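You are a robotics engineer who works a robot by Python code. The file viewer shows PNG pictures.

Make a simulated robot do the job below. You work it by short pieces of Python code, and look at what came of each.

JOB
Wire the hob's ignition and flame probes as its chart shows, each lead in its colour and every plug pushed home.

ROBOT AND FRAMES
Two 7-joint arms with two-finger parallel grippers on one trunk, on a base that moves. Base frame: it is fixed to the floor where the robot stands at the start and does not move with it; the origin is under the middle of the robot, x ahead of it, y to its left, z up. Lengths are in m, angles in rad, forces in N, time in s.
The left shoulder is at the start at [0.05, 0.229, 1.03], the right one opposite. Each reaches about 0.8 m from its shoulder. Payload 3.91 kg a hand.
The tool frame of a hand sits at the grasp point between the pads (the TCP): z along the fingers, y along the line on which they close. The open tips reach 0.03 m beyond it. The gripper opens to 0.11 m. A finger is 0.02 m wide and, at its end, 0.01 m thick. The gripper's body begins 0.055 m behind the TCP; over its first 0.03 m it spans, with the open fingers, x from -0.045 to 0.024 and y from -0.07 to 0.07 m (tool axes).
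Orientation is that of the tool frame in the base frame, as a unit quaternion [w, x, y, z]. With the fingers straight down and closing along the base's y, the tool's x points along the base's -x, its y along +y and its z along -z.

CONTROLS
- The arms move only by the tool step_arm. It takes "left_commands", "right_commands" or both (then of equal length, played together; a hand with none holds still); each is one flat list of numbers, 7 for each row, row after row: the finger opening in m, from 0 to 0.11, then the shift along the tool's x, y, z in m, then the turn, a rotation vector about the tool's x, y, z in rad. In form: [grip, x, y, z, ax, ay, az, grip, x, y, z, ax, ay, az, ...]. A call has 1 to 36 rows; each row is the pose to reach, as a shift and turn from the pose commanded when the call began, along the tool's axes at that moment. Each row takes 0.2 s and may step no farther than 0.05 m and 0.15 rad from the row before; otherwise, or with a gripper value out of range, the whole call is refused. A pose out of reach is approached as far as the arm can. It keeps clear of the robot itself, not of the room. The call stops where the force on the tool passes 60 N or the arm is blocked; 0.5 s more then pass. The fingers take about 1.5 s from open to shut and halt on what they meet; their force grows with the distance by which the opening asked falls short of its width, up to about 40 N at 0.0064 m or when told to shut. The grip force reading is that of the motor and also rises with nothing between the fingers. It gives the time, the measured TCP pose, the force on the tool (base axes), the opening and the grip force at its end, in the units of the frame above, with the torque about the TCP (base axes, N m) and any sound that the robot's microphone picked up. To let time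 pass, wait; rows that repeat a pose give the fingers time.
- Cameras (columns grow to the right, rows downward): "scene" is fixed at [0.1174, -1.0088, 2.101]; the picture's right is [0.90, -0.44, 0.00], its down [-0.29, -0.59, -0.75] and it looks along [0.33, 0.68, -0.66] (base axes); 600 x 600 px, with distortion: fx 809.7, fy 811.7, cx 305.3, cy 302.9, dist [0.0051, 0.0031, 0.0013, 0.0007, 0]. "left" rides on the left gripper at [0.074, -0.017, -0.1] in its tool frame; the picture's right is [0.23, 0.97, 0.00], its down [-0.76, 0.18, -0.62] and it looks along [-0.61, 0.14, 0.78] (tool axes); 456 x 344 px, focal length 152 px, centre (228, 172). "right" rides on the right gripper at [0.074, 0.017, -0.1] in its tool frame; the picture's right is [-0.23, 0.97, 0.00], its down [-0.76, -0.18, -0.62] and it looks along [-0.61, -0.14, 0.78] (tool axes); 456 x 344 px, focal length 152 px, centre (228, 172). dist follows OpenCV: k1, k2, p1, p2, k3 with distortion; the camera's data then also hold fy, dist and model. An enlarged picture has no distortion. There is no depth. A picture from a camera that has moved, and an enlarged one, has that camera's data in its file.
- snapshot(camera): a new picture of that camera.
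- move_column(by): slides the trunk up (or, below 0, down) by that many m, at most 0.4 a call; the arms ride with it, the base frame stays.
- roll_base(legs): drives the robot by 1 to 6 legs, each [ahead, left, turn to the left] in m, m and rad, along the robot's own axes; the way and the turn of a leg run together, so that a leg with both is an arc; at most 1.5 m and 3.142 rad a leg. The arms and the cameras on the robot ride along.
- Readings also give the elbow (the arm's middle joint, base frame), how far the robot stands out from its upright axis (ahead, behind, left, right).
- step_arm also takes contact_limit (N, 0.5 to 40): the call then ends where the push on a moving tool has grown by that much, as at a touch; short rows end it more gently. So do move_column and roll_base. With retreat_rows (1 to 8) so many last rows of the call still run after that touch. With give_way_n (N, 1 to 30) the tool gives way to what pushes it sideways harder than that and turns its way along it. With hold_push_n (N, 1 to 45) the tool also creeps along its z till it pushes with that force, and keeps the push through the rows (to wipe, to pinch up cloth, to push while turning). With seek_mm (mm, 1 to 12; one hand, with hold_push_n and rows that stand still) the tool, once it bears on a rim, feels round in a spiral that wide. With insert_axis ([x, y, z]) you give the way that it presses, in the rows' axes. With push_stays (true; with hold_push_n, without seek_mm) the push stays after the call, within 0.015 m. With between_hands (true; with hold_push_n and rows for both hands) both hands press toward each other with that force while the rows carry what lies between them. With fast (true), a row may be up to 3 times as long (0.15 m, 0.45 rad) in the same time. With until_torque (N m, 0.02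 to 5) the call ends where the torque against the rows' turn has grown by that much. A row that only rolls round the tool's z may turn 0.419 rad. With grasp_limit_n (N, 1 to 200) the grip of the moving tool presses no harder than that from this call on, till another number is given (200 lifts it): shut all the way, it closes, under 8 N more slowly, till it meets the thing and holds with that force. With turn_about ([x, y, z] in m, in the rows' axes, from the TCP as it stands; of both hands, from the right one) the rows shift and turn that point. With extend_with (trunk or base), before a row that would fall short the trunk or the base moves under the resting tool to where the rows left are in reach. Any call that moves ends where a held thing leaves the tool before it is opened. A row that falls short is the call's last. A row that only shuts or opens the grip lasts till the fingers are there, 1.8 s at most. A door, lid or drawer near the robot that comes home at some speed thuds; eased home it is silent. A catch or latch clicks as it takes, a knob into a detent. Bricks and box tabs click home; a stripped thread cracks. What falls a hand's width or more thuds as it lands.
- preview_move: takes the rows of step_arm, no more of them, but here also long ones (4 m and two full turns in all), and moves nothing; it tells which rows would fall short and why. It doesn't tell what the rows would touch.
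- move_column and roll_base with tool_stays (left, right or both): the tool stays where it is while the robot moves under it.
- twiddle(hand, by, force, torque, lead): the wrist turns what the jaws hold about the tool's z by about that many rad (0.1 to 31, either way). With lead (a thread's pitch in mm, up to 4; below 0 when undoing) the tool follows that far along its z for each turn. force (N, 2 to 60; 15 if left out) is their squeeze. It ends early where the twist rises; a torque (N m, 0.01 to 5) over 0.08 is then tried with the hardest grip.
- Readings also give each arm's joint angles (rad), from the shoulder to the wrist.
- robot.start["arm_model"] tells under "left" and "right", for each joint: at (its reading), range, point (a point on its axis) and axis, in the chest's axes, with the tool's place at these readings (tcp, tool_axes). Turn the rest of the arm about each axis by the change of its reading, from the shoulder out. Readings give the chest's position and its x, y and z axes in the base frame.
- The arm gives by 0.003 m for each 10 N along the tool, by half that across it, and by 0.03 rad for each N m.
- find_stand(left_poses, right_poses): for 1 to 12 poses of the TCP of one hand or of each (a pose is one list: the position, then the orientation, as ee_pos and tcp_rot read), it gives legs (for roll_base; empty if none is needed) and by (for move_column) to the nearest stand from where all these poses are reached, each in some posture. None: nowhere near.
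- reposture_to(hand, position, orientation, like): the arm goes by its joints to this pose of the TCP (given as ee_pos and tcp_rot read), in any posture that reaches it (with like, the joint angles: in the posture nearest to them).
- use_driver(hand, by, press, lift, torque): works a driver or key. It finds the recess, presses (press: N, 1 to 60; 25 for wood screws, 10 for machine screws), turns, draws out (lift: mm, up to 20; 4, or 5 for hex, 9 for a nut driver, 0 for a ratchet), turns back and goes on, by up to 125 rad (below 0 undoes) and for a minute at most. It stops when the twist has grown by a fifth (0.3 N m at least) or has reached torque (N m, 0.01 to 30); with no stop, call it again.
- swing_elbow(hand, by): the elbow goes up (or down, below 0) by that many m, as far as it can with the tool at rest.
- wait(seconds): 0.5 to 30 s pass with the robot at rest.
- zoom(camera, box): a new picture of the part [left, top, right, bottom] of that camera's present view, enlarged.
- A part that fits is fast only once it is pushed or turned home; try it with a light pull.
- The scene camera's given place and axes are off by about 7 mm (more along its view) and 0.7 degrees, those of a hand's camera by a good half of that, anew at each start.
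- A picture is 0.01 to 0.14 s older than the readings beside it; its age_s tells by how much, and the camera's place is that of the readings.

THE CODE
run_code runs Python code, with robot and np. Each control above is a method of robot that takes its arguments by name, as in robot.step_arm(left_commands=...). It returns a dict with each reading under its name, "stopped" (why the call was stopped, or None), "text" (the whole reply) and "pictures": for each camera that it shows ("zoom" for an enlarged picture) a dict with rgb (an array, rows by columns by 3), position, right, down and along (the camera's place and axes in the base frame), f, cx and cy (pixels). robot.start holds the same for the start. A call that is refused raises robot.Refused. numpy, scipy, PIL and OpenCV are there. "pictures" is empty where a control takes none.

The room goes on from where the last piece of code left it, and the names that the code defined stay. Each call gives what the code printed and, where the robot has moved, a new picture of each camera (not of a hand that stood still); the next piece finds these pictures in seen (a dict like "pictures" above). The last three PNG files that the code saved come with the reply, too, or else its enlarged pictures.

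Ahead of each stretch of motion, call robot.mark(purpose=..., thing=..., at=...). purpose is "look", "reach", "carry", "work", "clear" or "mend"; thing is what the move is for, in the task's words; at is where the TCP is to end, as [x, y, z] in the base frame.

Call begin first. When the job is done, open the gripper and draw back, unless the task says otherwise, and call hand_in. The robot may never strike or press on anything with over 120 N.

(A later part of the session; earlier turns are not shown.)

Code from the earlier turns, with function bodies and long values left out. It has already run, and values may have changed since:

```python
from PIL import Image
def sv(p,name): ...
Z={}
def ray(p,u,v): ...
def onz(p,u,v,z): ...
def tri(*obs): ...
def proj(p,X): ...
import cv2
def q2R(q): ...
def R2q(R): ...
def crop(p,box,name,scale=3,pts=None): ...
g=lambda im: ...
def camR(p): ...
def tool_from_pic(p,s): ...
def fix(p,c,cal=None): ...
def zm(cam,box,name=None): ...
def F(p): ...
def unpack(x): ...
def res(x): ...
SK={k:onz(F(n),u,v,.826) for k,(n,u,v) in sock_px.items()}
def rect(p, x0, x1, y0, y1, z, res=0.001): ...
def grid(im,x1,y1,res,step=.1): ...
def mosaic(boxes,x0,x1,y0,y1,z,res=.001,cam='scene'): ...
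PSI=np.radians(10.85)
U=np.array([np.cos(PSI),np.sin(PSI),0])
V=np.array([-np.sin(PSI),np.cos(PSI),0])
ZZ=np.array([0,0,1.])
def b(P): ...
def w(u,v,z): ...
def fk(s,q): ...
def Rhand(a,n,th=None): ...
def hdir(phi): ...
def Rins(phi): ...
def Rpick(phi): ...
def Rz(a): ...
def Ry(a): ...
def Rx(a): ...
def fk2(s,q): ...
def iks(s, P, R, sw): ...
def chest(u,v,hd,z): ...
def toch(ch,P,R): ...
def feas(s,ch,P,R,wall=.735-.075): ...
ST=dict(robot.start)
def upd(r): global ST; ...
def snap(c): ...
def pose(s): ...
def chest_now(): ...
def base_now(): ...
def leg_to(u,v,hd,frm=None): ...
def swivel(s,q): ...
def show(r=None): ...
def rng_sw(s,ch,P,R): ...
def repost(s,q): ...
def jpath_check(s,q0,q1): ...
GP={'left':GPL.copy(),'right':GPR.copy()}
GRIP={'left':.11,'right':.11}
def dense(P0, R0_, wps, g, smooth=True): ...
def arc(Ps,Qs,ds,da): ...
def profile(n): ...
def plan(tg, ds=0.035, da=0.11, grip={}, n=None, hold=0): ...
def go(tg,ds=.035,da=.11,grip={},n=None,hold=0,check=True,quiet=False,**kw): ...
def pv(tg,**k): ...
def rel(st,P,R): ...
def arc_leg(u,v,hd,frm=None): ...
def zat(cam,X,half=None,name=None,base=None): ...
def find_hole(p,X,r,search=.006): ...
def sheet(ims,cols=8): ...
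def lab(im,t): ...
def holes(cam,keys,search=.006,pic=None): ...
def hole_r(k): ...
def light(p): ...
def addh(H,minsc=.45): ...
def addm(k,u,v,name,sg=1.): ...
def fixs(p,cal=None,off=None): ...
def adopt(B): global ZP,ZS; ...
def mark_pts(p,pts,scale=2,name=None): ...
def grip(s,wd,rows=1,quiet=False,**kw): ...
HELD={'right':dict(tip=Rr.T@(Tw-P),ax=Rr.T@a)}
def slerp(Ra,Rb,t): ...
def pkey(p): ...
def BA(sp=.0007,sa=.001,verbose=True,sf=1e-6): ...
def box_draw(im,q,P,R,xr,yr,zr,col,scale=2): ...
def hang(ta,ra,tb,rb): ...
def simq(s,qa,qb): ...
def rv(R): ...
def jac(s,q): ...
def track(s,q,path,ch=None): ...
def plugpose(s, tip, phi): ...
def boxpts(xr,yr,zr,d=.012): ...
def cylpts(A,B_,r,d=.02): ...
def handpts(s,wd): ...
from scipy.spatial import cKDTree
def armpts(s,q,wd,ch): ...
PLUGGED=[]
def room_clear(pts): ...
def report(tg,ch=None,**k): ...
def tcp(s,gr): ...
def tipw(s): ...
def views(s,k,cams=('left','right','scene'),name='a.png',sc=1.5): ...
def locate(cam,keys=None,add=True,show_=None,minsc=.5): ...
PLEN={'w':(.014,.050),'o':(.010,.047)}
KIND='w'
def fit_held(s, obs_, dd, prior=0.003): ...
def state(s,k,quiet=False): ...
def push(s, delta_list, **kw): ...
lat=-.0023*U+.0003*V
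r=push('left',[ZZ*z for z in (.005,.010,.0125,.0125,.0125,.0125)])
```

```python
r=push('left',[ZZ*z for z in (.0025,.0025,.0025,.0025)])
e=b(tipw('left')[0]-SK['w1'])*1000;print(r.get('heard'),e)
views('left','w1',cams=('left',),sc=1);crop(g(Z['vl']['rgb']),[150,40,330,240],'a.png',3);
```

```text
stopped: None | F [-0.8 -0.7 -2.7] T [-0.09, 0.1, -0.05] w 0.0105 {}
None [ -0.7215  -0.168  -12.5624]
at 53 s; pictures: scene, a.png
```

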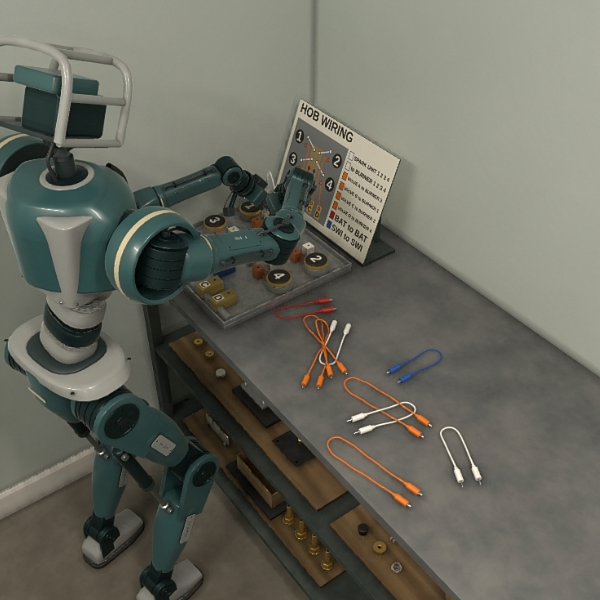

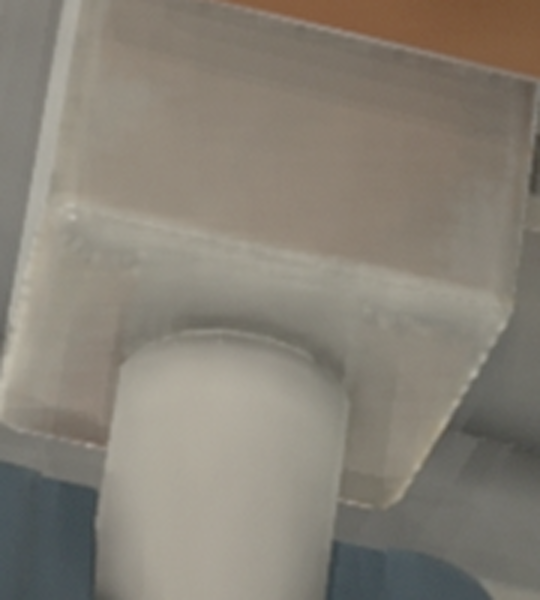

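```python
def release(s,wd=.026,down=.0035):
    P,R=pose(s);d=[float(x) for x in R.T@(-ZZ*down)]
    r=robot.step_arm(**{s+'_commands':[0.]+d+[0,0,0]+[wd]+d+[0,0,0]+[wd]+d+[0,0,0]});GRIP[s]=wd;upd(r);print('released',r['stopped'],r[s+'_gripper_width'],r[s+'_contact_force'],r.get('heard'))
def gpos(s):
    P,R=pose(s);return P+R@GP[s],R
robot.mark(purpose='clear',thing='white plug in burner 1',at=tcp('left',(w(.90,.57,.915),Rins(180))))
release('left');PLUGGED.append('w1')
G_,R_=gpos('left')
tg={'left':[(G_-.035*R_[:,2],R_),(w(.90,.57,.915),Rins(180))],'right':[plugpose('right',SK['s1']+.018*ZZ-.003*V,262),plugpose('right',SK['s1']+.004*ZZ,262)]}
report(tg,ds=.02)
```

```text
released None 0.0259 [-0.1, 0.8, 0.8] None
every row is in reach
left rows 8 {'wall': 0.033, 'chart': 0.091, 'bench': 0.056, 'hob': 0.01, 'plugs': 0.004} q end [ 0.64  0.13 -0.4   1.51  0.25 -1.46  0.21] sw 20 margin 0.44
right rows 8 {'wall': 0.214, 'chart': 0.118, 'bench': 0.068, 'hob': 0.023, 'plugs': 0.062} q end [ 1.23 -0.08 -1.28  0.46  1.53 -1.   -0.84] sw 68 margin 0.32
arm-arm [0.032, 0.035, 0.035, 0.029, 0.025, 0.034, 0.041, 0.045]
span [0.1, 0.09, 0.08, 0.08, 0.07, 0.08, 0.09, 0.09]
at 54 s; pictures: scene, left
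```

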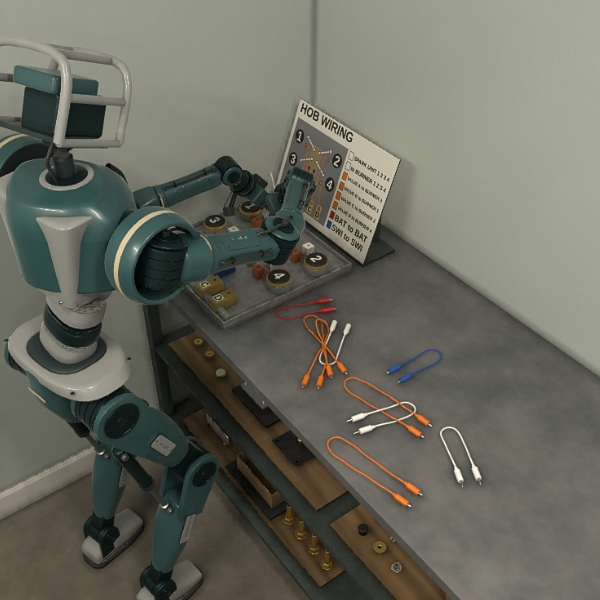

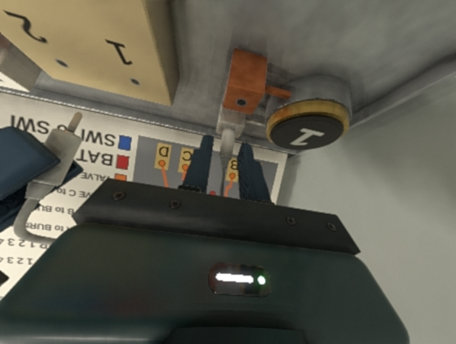

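```python
phR=247
tg={'left':[(G_-.035*R_[:,2],R_),(w(.885,.575,.915),Rins(180))],'right':[plugpose('right',SK['s1']+.02*ZZ-.005*V,254),plugpose('right',SK['s1']+.004*ZZ,phR)]}
report(tg,ds=.02)
print(pv({'right':[plugpose('right',SK['s1']+.004*ZZ,phR),plugpose('right',SK['s1']-.028*ZZ,phR)]}))
r=go(tg,ds=.02)
def views(s,k,cams=('left','right'),name='a.png',sc=2,dd={},half=None):
    T,a=tipw(s);T=T+dd.get(s,0);ims=[];pl,L=PLEN[KIND]
    for c in cams:
        p=zat(c,(T+SK[k])/2+.014*ZZ,name='v'+c[0],half=half)
        if p is None: continue
        im=cv2.resize(g(p['rgb']) if c!='scene' else p['rgb'],None,fx=sc,fy=sc,interpolation=cv2.INTER_CUBIC);q=F(p)
        for X_,col in((T,(0,255,0)),(T-pl*a,(0,255,0)),(T-L*a,(0,255,0)),(SK[k],(255,0,255))):
            u,v=proj(q,X_-dd.get(c,0))*sc;cv2.circle(im,(int(round(u)),int(round(v))),2,col,-1)
        if c=='scene': im=im[int(128*sc):int(472*sc),int(72*sc):int(528*sc)]
        ims.append(im[:,int(78*sc):int(378*sc)])
    Image.fromarray(np.hstack(ims)).save(name)
dd={c:locate(c) for c in('left','right')};views('right','s1',dd=dd)
print(b(tipw('right')[0]+dd['right']-SK['s1'])*1000)
```

```text
every row is in reach
left rows 8 {'wall': 0.027, 'chart': 0.092, 'bench': 0.056, 'hob': 0.011, 'plugs': 0.004} q end [ 0.6   0.16 -0.39  1.59  0.25 -1.48  0.21] sw 20 margin 0.44
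right rows 8 {'wall': 0.211, 'chart': 0.125, 'bench': 0.068, 'hob': 0.023, 'plugs': 0.066} q end [ 1.21  0.02 -1.38  0.74  1.35 -0.9  -0.32] sw 73 margin 0.42
arm-arm [0.032, 0.034, 0.033, 0.027, 0.025, 0.03, 0.035, 0.037]
span [0.1, 0.09, 0.08, 0.08, 0.08, 0.09, 0.1, 0.1]
every row is in reach
stopped: None t 55.7
left tcp_b [0.8717 0.5733 0.9319] F [-0.7, 0.4, 0.6] w 0.0259 g 0.0 q [ 0.59  0.16 -0.39  1.59  0.25 -1.48  0.21] sw 20 elb [0.499 0.632 0.957]
right tcp_b [0.9345 0.4933 0.8808] F [0.3, 1.0, 0.1] w 0.0108 g 40.1 q [ 1.2   0.02 -1.37  0.74  1.34 -0.9  -0.32] sw 72 elb [0.701 0.176 1.092]
base [ 0.321  0.319 11.782] chest z 1.2011 out [0.676, 0.295, 0.33, 0.295]
left located by [('w3', 0.3), ('o1', 0.3), ('s1', 0.4), ('s2', 0.3), ('s3', 0.2), ('s4', 0.1), ('sbat', 0.7), ('o2', 0.5), ('w2', 0.4)] shift mm [-0.63 -0.73  1.41]
right located by [('o3', 0.5), ('w3', 0.3), ('o1', 0.4), ('s1', 0.3), ('s2', 0.4), ('s3', 0.4), ('s4', 0.7), ('sbat', 0.5), ('sswi', 1.0), ('w2', 1.3)] shift mm [ 0.46 -0.73  0.97]
[-0.3967  0.502   4.8969]
at 56 s; pictures: scene, right, left, a.png
```

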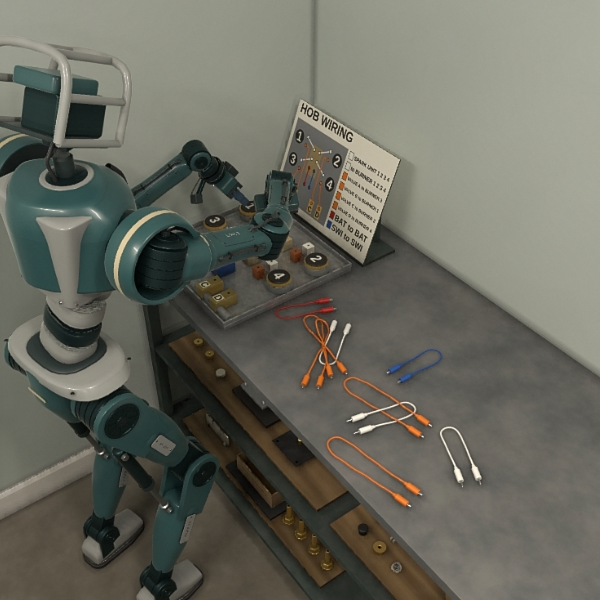

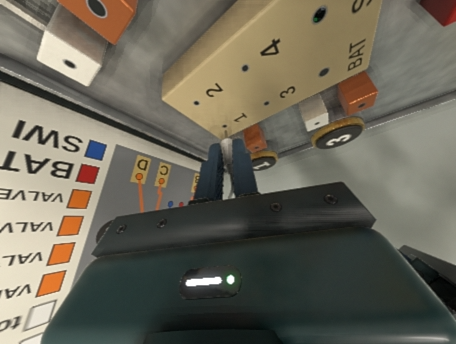

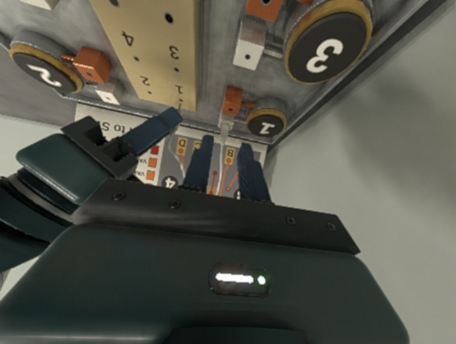

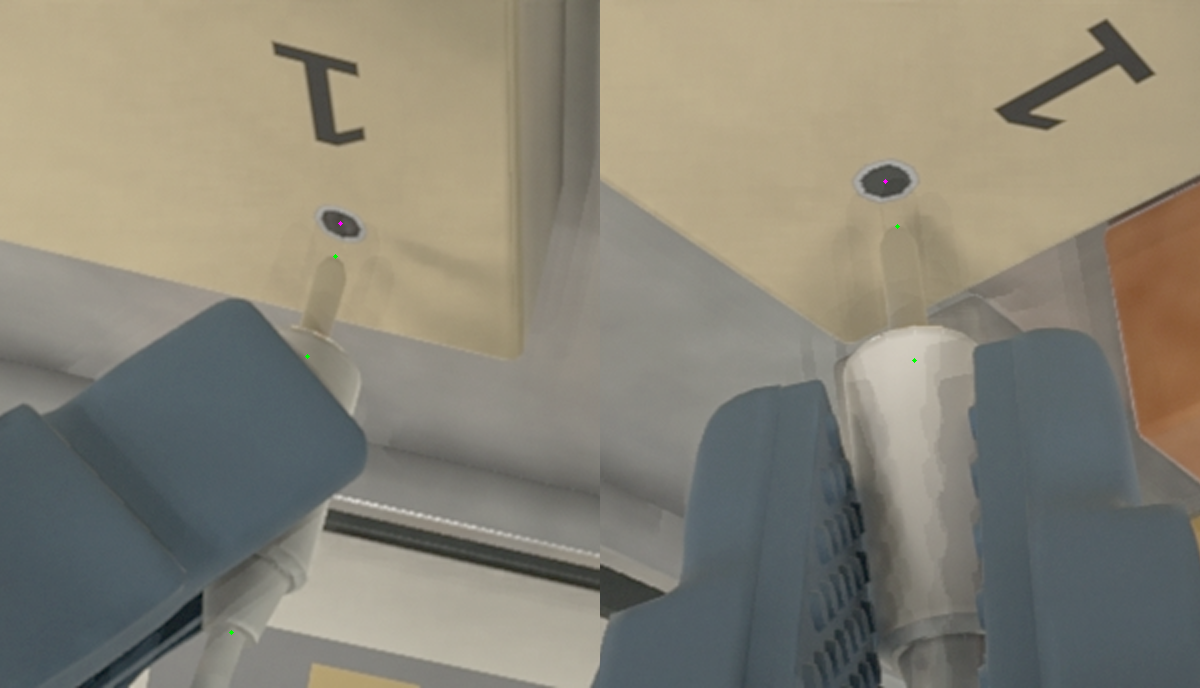

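```python
def depth(s,k):
    return -(tipw(s)[0]-SK[k])[2]
def insert(s,k,e,extra=.012):
    pl=PLEN[KIND][0];lat=-e*[1,1,0];d1=pl-.004
    robot.mark(purpose='work',thing='plug into socket '+k,at=(pose(s)[0]+lat-ZZ*(e[2]+pl)).tolist())
    n=int(np.ceil((e[2]+d1)/.002))
    r=push(s,[lat-ZZ*min(.001,max(0,e[2]-.003))]+[lat-ZZ*z for z in np.linspace(0,e[2]+d1,n+1)[1:]],contact_limit=8)
    dp=depth(s,k);print('depth mm %.1f'%(dp*1000),r.get('heard'))
    if dp<.0028: print('ON THE RIM');return False
    return home(s,k,extra)
def home(s,k,extra=.012):
    pl=PLEN[KIND][0];dp=depth(s,k);f0=ST[s+'_contact_force'][2];tot=pl-dp-max(f0,0)/1400+extra
    r=push(s,[-ZZ*z for z in np.linspace(0,tot,int(tot/.002)+2)[1:]],contact_limit=24);h=r.get('heard')
    dp=depth(s,k);f=r[s+'_contact_force'][2];print('depth mm %.1f'%(dp*1000),h)
    if dp<pl-.002 or not h: print('NOT HOME');return False
    up=(extra if r['stopped'] is None else f/1400)+.002
    r=push(s,[ZZ*z for z in (up*.4,up*.8,up,up,up,up)]);dp=depth(s,k);print('after pull: depth mm %.1f'%(dp*1000),r.get('heard'));return True
def close(s,k,name='a.png'):
    ims=[]
    for c in('left','right'):
        p=zat(c,SK[k]+.008*ZZ)
        if p is None: continue
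        u,v=proj(F(p),SK[k]+.008*ZZ);u=int(np.clip(u,100,356));v=int(np.clip(v,100,244));ims.append(crop(g(p['rgb']),[u-100,v-100,u+100,v+100],None,2.5))
    Image.fromarray(np.hstack(ims)).save(name)
e=tipw('right')[0]+dd['right']-SK['s1']
ok=insert('right','s1',e);close('right','s1')
```

```text
stopped: None | F [-1.8  1.2  3.8] T [0.11, 0.1, 0.05] w 0.0108 {}
depth mm 8.3 None
stopped: None | F [-3.6 -0.7 16.9] T [0.08, 0.12, 0.06] w 0.0108 {'heard': 'snap'}
depth mm 14.1 snap
stopped: None | F [ 1.8  4.4 -6.3] T [0.12, -0.04, 0.03] w 0.0108 {}
after pull: depth mm 14.6 None
at 61 s; pictures: scene, right, a.png
```

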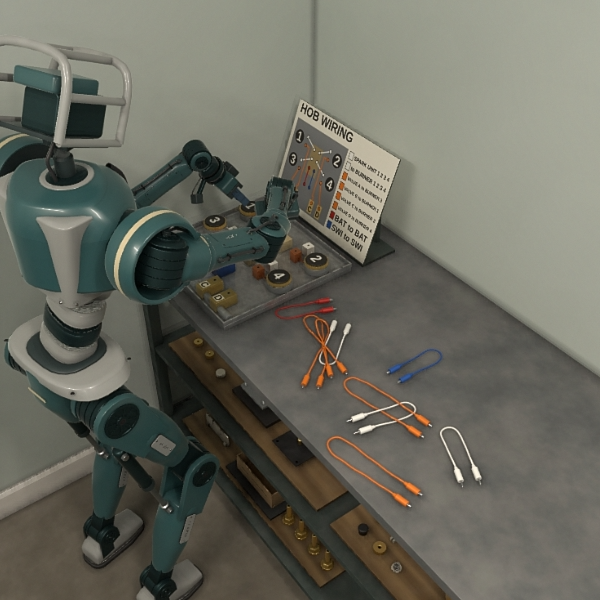

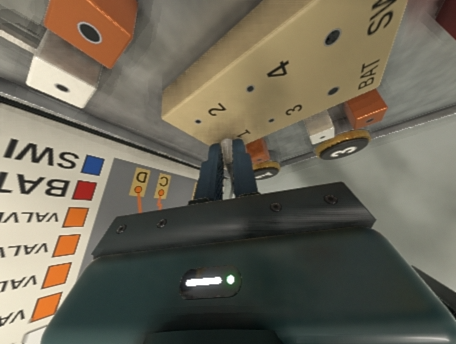

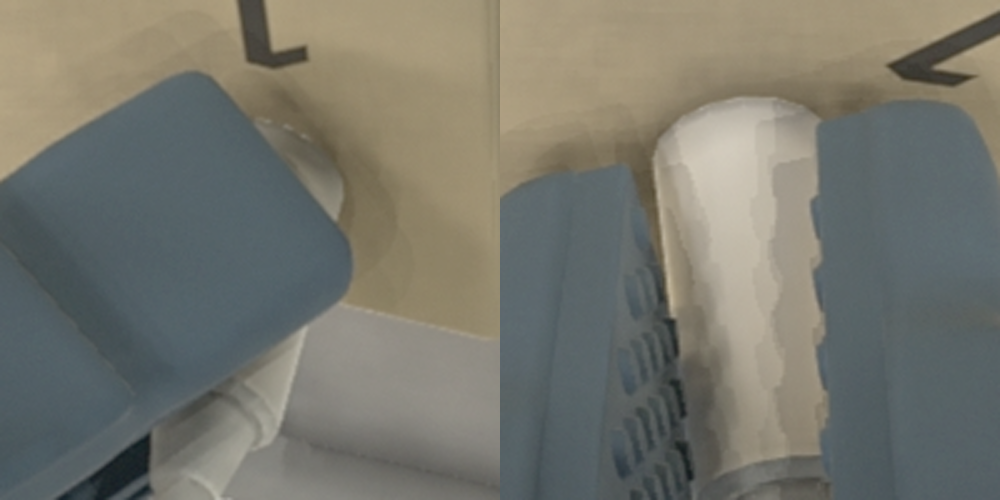

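```python
robot.mark(purpose='clear',thing='white plug in spark unit 1',at=(pose('right')[0]-.06*pose('right')[1][:,2]).tolist())
release('right',.028,.005);PLUGGED.append('s1')
def brect(p,u0,u1,v0,v1,z,res):
    q=F(p);Rb_=Rz(-PSI);q=dict(q)
    for k in('position','right','down','along'): q[k]=Rb_@q[k]
    return rect(q,u0,u1,v0,v1,z,res)
def bmap(u0,u1,v0,v1,z=None,res=.0007,name='a.png',step=.05):
    z=ZP if z is None else z;S=F(snap('scene'));cs=np.array([proj(S,w(u,v,z)) for u in(u0,u1) for v in(v0,v1)]);lo=np.maximum(cs.min(0),0);hi=np.minimum(cs.max(0),600);out=None
    for x in np.arange(lo[0],hi[0],110):
        for y in np.arange(lo[1],hi[1],110):
            x_,y_=min(x,470),min(y,470);im=brect(zm('scene',[x_,y_,x_+130,y_+130]),u0,u1,v0,v1,z,res)
            if out is None: out=im
            else:
                m=cv2.erode((im.sum(2)>0).astype(np.uint8),np.ones((5,5)))>0;out[m]=im[m]
    global MAP;MAP=(u1,v1,res,z);Image.fromarray(grid(out,u1,v1,res,step)).save(name)
def mp(c,r_): return w(MAP[0]-r_*MAP[2],MAP[1]-c*MAP[2],MAP[3])
bmap(.58,1.03,-.45,.30)
```

```text
released None 0.0278 [-0.1, -0.4, 0.8] None
at 62 s; pictures: scene, right, a.png
```

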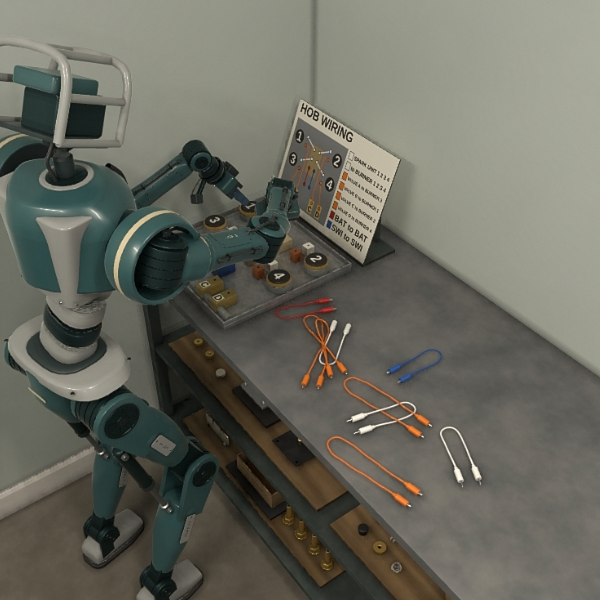

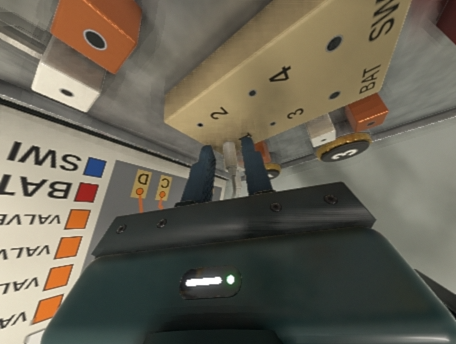

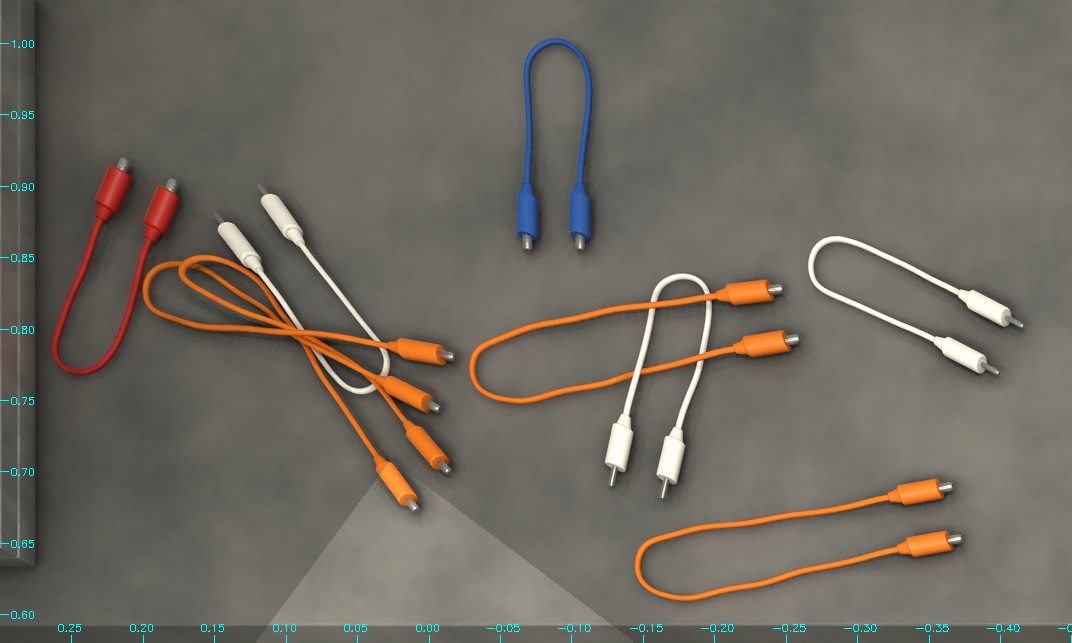

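```python
p=zm('scene',[285,305,385,405]);crop(p,[60,50,420,520],'a.png',2)
def plug_from_map(tip,rel_):
    T=mp(*tip);d=T-mp(*rel_);phi=np.degrees(np.arctan2(d@V,d@U))%360;print('tip',b(T),'L %.4f phi %.1f'%(np.linalg.norm(d),phi));return T,phi
T,phi=plug_from_map((260,185),(303,245))
def pickpose(T,phi,dz=0):
    G=T-hdir(phi)*(PLEN[KIND][0]+.0185);G[2]=ZP-.0003+dz;return G,Rpick(phi)
G_,R_=gpos('right');Gp,Rp=pickpose(T,phi,.03)
tg={'right':[(G_-.05*R_[:,2],R_),(w(.90,.36,.96),Rins(265)),(w(.88,.20,.95),slerp(Rins(330),Rpick(330),.5)),(Gp+.03*ZZ,Rp),(Gp,Rp)]}
report(tg,ds=.04,da=.14)
```

```text
tip [0.9005 0.118  0.7874] L 0.0517 phi 35.6
every row is in reach
right rows 27 {'wall': 0.217, 'chart': 0.118, 'bench': 0.031, 'hob': 0.014, 'plugs': 0.006} q end [ 0.68  1.28 -1.37  1.76 -0.2  -0.15 -1.69] sw 106 margin 0.46
arm-arm [0.047, 0.049, 0.073, 0.109, 0.131, 0.158, 0.177, 0.195, 0.209, 0.218, 0.225, 0.233, 0.241, 0.245, 0.252, 0.259, 0.269, 0.282, 0.297, 0.313, 0.329, 0.343, 0.358, 0.374, 0.393, 0.393, 0.391]
at 62 s; pictures: scene, a.png
```

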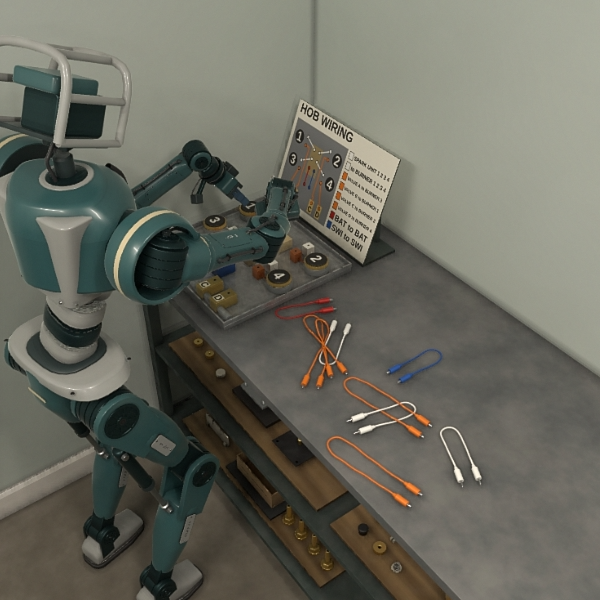

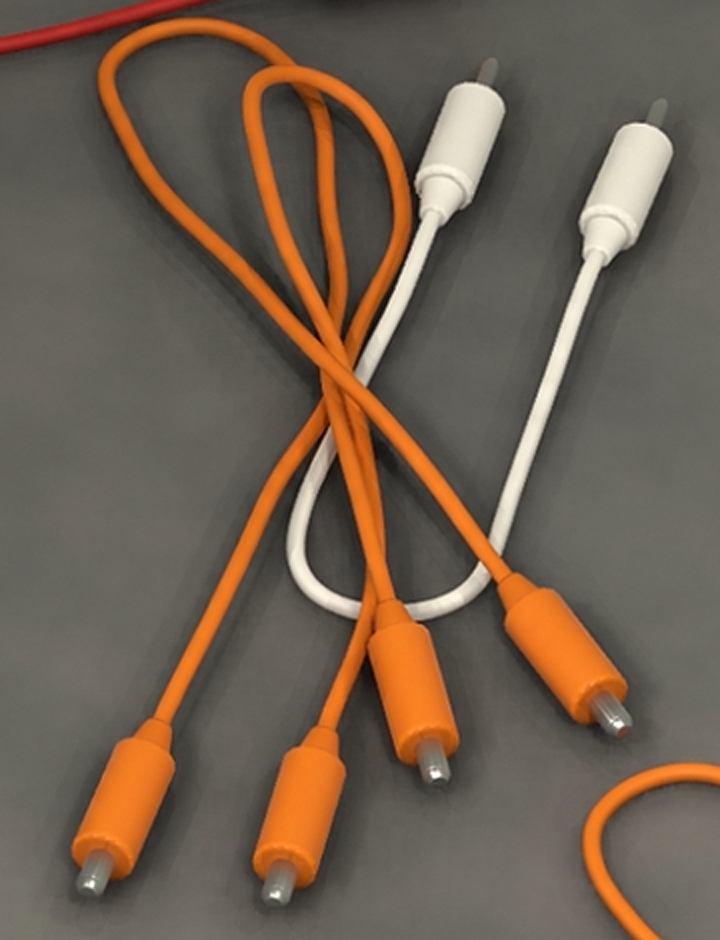

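```python
r=go({'right':[(G_-.055*R_[:,2],R_)]},ds=.02,contact_limit=4)
p=zm('left',[130,60,290,200]);p2=zm('right',[150,60,310,200]);Image.fromarray(np.hstack([g(p['rgb']),g(p2['rgb'])])).save('a.png')
```

```text
stopped: None t 64.5
left tcp_b [0.8727 0.5745 0.9309] F [-0.6, 0.5, 1.7] w 0.0259 g 0.1 q [ 0.6   0.15 -0.39  1.59  0.25 -1.48  0.21] sw 20 elb [0.499 0.629 0.959]
right tcp_b [0.9236 0.4651 0.9072] F [-0.3, -0.3, -0.3] w 0.0278 g 0.1 q [ 1.23  0.18 -1.39  1.    1.32 -0.96 -0.19] sw 75 elb [0.71  0.129 1.099]
base [ 0.321  0.319 11.782] chest z 1.2002 out [0.661, 0.295, 0.33, 0.333]
at 65 s; pictures: scene, right, a.png
```

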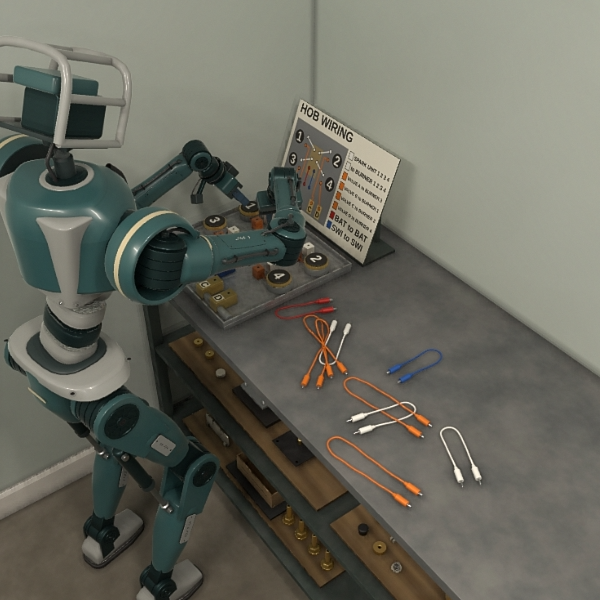

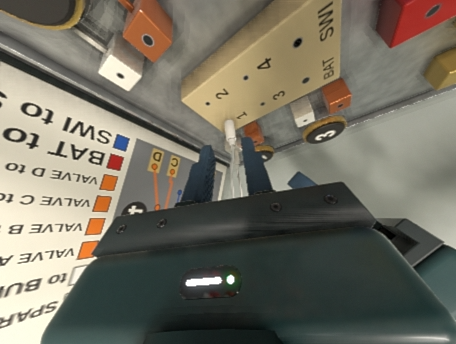

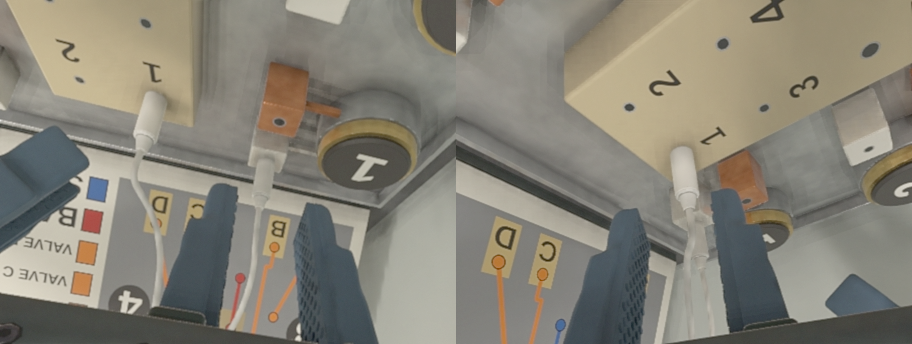

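```python
Gp,Rp=pickpose(T,phi,.025)
robot.mark(purpose='reach',thing='second white lead',at=tcp('right',(Gp,Rp)))
tg={'right':[(w(.91,.36,.95),Rins(265)),(w(.88,.20,.94),slerp(Rins(330),Rpick(330),.5)),(Gp+.03*ZZ,Rp),(Gp,Rp)]}
report(tg,ds=.04,da=.14)
r=go(tg,ds=.04,da=.14,grip={'right':.03})
def look_plug(T,phi,name='a.png'):
    a=hdir(phi);p=zat('right',T-.025*a,half=50,name='pk');mark_pts(p,[T,T-PLEN[KIND][1]*a],name=name)
look_plug(T,phi);sv(zm('scene',[210,150,310,250]),'b.png')
```

```text
every row is in reach
right rows 25 {'wall': 0.248, 'chart': 0.143, 'bench': 0.026, 'hob': 0.058, 'plugs': 0.047} q end [ 0.67  1.26 -1.37  1.75 -0.23 -0.14 -1.66] sw 106 margin 0.49
arm-arm [0.057, 0.087, 0.122, 0.149, 0.173, 0.192, 0.208, 0.216, 0.222, 0.23, 0.239, 0.243, 0.249, 0.257, 0.266, 0.28, 0.295, 0.311, 0.327, 0.341, 0.357, 0.374, 0.393, 0.392, 0.391]
stopped: None t 70.1
left tcp_b [0.8726 0.5744 0.931 ] F [-0.5, -1.0, -0.7] w 0.0259 g 0.1 q [ 0.59  0.15 -0.39  1.58  0.25 -1.47  0.21] sw 20 elb [0.498 0.63  0.956]
right tcp_b [0.8616 0.0887 0.8279] F [-0.7, 0.4, 1.3] w 0.0299 g 0.0 q [ 0.61  1.25 -1.31  1.73 -0.27 -0.13 -1.64] sw 105 elb [ 0.546 -0.165  1.111]
base [ 0.321  0.319 11.782] chest z 1.2035 out [0.622, 0.295, 0.33, 0.58]
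at 70 s; pictures: scene, right, a.png, b.png
```

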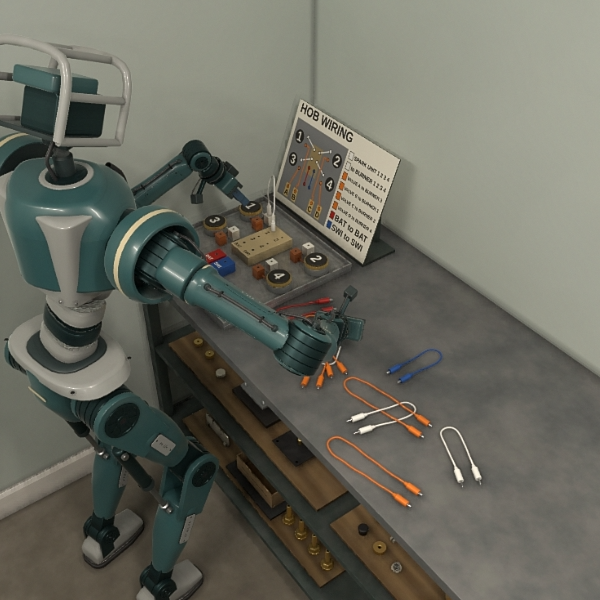

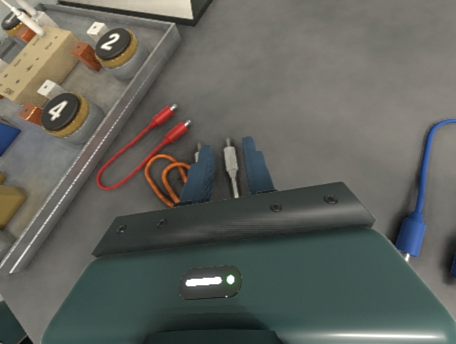

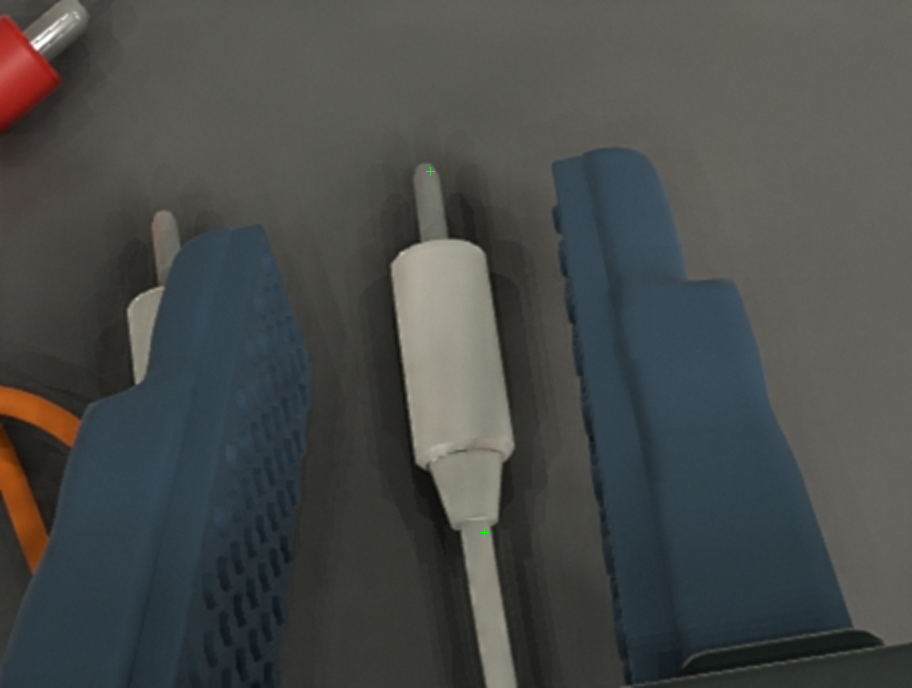

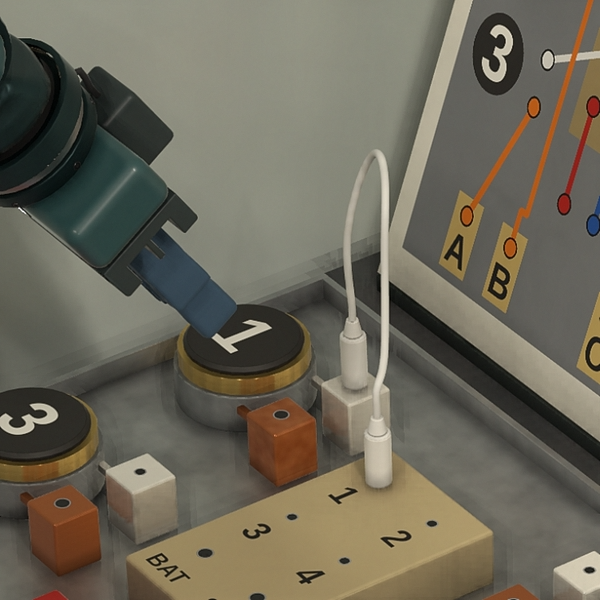

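```python
def pick(tip_px,rel_px,gp=.0185):
    q=F('pk');T=onz(q,tip_px[0]/2,tip_px[1]/2,ZP);d=T-onz(q,rel_px[0]/2,rel_px[1]/2,ZP);phi=np.degrees(np.arctan2(d@V,d@U))%360
    print('tip',b(T),'L %.4f phi %.1f'%(np.linalg.norm(d),phi));a=hdir(phi)
    G=T-a*(PLEN[KIND][0]+gp);G[2]=.7868;R=Rpick(phi)
    r=go({'right':[(G+.008*ZZ,R),(G,R)]},ds=.007,contact_limit=3,quiet=True);print('down:',r['stopped'])
    r=grip('right',0.,quiet=True);print('width',r['right_gripper_width'],'grip',r['right_grip_force'],'F',r['right_contact_force'])
    P,Rr=pose('right');print('C1 z %.4f'%(P+Rr@[-.01,0,.03])[2]);t=Rr.T@(T-P);t[1]=0;ax=Rr.T@a;ax[1]=0
    HELD['right']=dict(tip=t,ax=ax/np.linalg.norm(ax));print(HELD['right'])
    T_,a_=tipw('right');p=zat('right',T_-.025*a_,half=50,name='pk');mark_pts(p,[T_,T_-PLEN[KIND][1]*a_],scale=1,name='a.png');return G,R,a
G,R,a=pick((426,164),(475,524))
```

```text
tip [0.9013 0.119  0.7874] L 0.0500 phi 35.1
down: None
width 0.0107 grip 39.6 F [-0.7, 0.4, 0.6]
C1 z 0.7810
{'tip': array([0.0131, 0.    , 0.0515]), 'ax': array([0.5762, 0.    , 0.8173])}
at 72 s; pictures: scene, right, a.png
```

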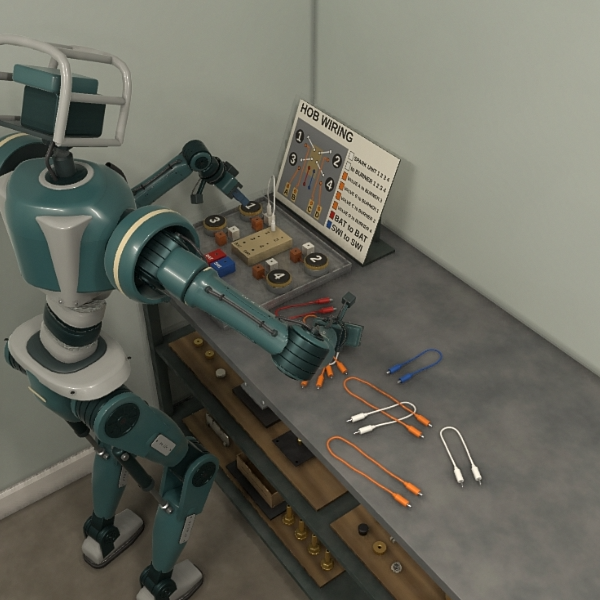

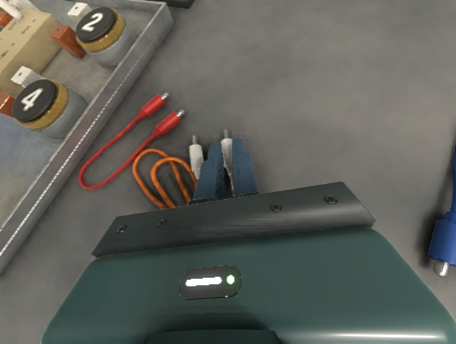

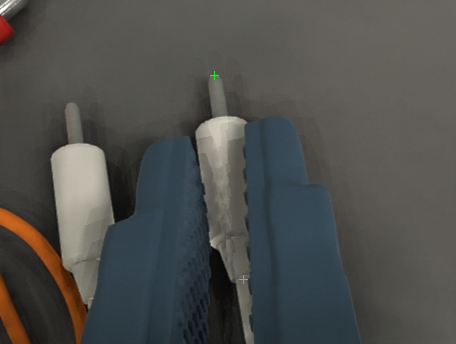

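```python
ARCH=[('w1','s1',.105)]
def archpts():
    o=[]
    for k1,k2,h in ARCH:
        for t in np.linspace(0,np.pi,30): o.append(SK[k1]+(SK[k2]-SK[k1])*(1-np.cos(t))/2+ZZ*(.036+h*np.sin(t)**.6 if 0<t<np.pi else .036))
    return np.array(o)
_rc=room_clear
def room_clear(pts):
    o=_rc(pts);o['arch']=cKDTree(pts).query(archpts())[0].min();return o
tg1={'right':[(G+.012*ZZ+.01*a,R),(w(.99,.14,.82),Rpick(22)),(w(.95,.14,.92),slerp(Rins(335),Rpick(335),.6)),(w(.88,.15,1.06),Rins(285)),(w(.81,.29,1.136),Rins(268))],
     'left':[(w(.83,.52,.95),Rins(172)),(w(.745,.36,.955),Rins(158))]}
report(tg1,ds=.03,da=.13)
```

```text
every row is in reach
left rows 29 {'wall': 0.029, 'chart': 0.203, 'bench': 0.121, 'hob': 0.075, 'plugs': 0.078, 'arch': 0.062} q end [ 0.44 -0.02 -0.76  2.04  0.16 -1.77  0.3 ] sw 17 margin 0.23
right rows 29 {'wall': 0.434, 'chart': 9.0, 'bench': 0.009, 'hob': 0.299, 'plugs': 0.316, 'arch': 0.308} q end [ 1.68  0.94 -1.37  1.82  1.96 -1.27 -0.43] sw 82 margin 0.47
arm-arm [0.388, 0.385, 0.377, 0.364, 0.351, 0.334, 0.321, 0.306, 0.285, 0.27, 0.26, 0.254, 0.259, 0.272, 0.274, 0.274, 0.276, 0.28, 0.285, 0.275, 0.264, 0.255, 0.231, 0.203, 0.179, 0.155, 0.134, 0.122, 0.117]
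span [0.48, 0.47, 0.46, 0.45, 0.44, 0.44, 0.43, 0.42, 0.41, 0.4, 0.39, 0.39, 0.38, 0.36, 0.35, 0.35, 0.34, 0.33, 0.32, 0.31, 0.31, 0.3, 0.28, 0.26, 0.24, 0.22, 0.21, 0.21, 0.2]
at 72 s; pictures: scene
```

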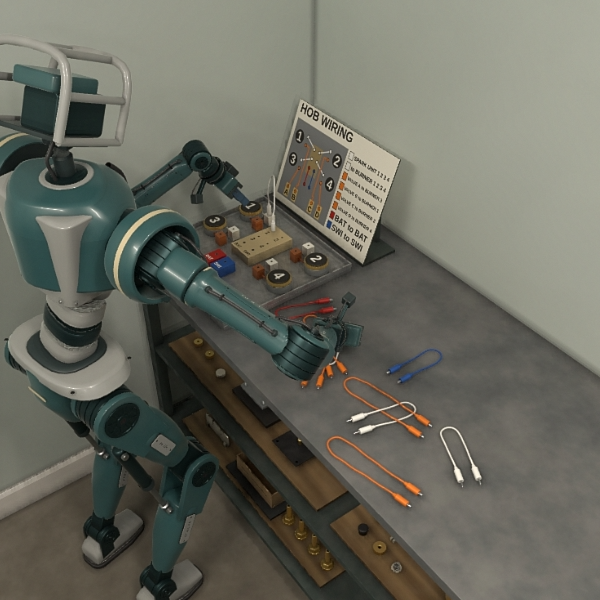

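```python
robot.mark(purpose='carry',thing='second white lead',at=tcp('right',(w(.83,.31,1.136),Rins(268))))
r=go({'right':tg1['right'][:3]},ds=.025,da=.12)
sv(zm('scene',[260,250,420,410]),'a.png');crop(zm('left',[0,0,150,113]),[0,0,456,344],'b.png',1.5);
```

```text
stopped: None t 76.0
left tcp_b [0.8726 0.5744 0.9308] F [-0.2, 0.0, -0.8] w 0.0259 g 0.1 q [ 0.59  0.15 -0.39  1.58  0.25 -1.47  0.21] sw 20 elb [0.498 0.63  0.959]
right tcp_b [0.9488 0.1418 0.945 ] F [0.2, 0.1, -0.5] w 0.0107 g 39.6 q [ 1.46  0.78 -1.65  1.44  1.18 -1.33 -1.76] sw 94 elb [ 0.689 -0.045  1.177]
base [ 0.321  0.319 11.782] chest z 1.2038 out [0.621, 0.295, 0.33, 0.497]
at 77 s; pictures: scene, right, a.png, b.png
```

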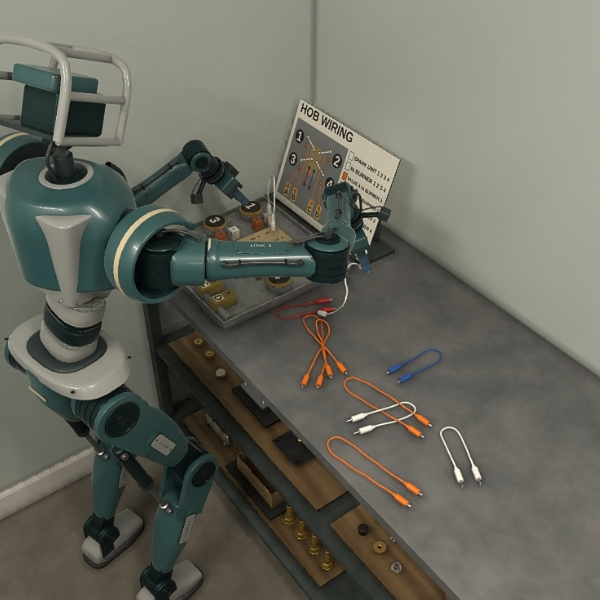

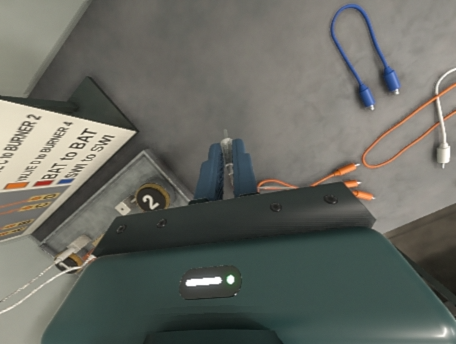

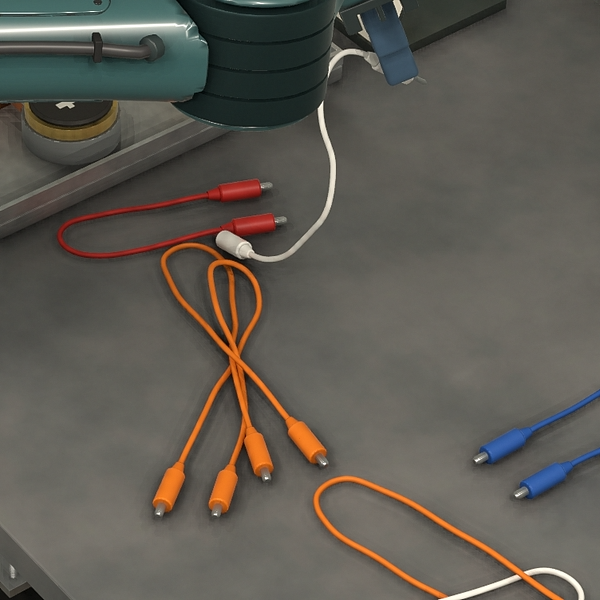

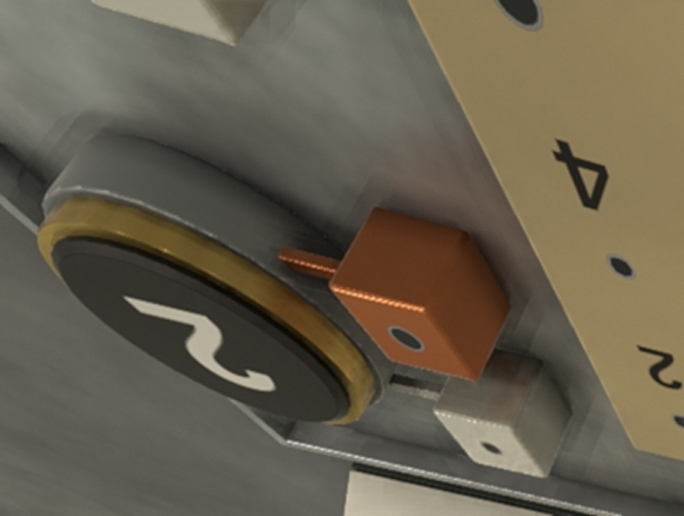

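```python
tg={'right':[(w(.90,.15,1.06),Rins(285)),(w(.835,.30,1.136),Rins(268))],'left':[(w(.83,.52,.95),Rins(172)),(w(.765,.36,.95),Rins(158))]}
robot.mark(purpose='reach',thing='second white lead, hanging plug',at=tcp('left',tg['left'][-1]))
r=go(tg,ds=.028,da=.12,grip={'left':.04})
def look_hang(G2,half=(50,50),name='a.png'):
    pr=zat('right',G2,half=half[0],name='dr');pl=zat('left',G2,half=half[1],name='dl')
    Image.fromarray(np.hstack([cv2.resize(g(p['rgb']),None,fx=1.5,fy=1.5,interpolation=cv2.INTER_CUBIC) for p in(pr,pl)])).save(name)
```

```text
stopped: None t 81.3
left tcp_b [0.7551 0.3645 0.967 ] F [1.0, 0.4, 0.3] w 0.0398 g 0.1 q [ 0.48 -0.04 -0.74  1.96  0.18 -1.74  0.28] sw 17 elb [0.483 0.562 0.934]
right tcp_b [0.8353 0.2814 1.1532] F [-0.7, 0.2, -0.4] w 0.0107 g 40.2 q [ 1.63  0.87 -1.31  1.7   1.92 -1.32 -0.46] sw 80 elb [ 0.674 -0.068  1.217]
base [ 0.321  0.319 11.782] chest z 1.2012 out [0.547, 0.295, 0.295, 0.521]
at 81 s; pictures: scene, right, left
```

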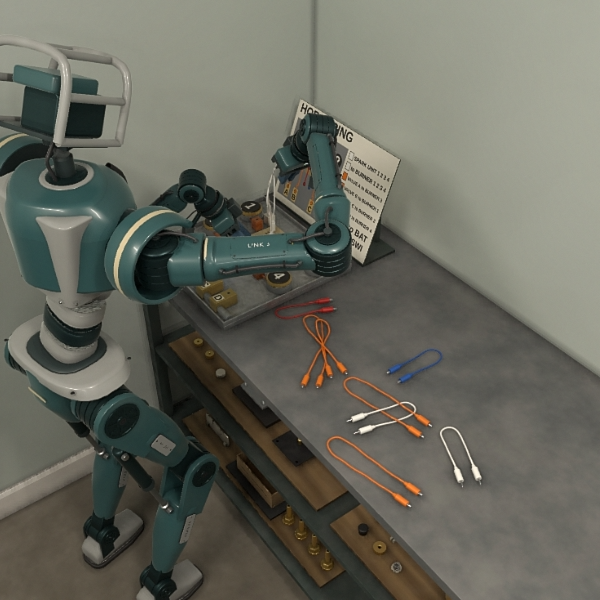

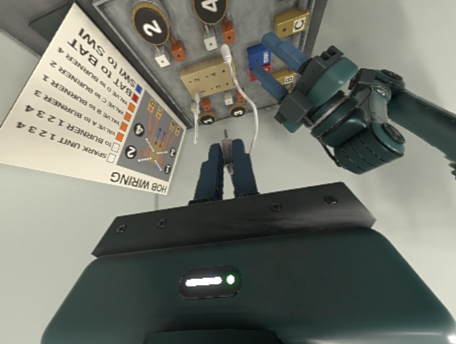

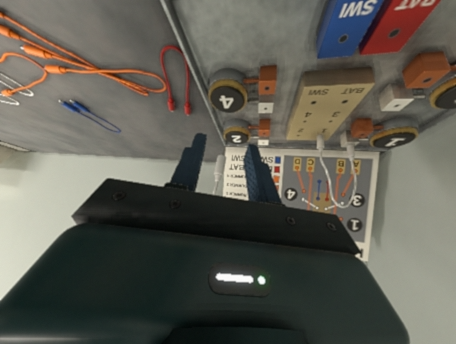

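```python
def look_hang(cr,cl,name='a.png'):
    pr=zm('right',[cr[0]-38,cr[1]-28.5,cr[0]+38,cr[1]+28.5],'dr');pl=zm('left',[cl[0]-38,cl[1]-28.5,cl[0]+38,cl[1]+28.5],'dl')
    Image.fromarray(np.hstack([g(p['rgb']) for p in(pr,pl)])).save(name)
look_hang((227,52),(219,168))
```

```text
at 81 s; pictures: a.png
```

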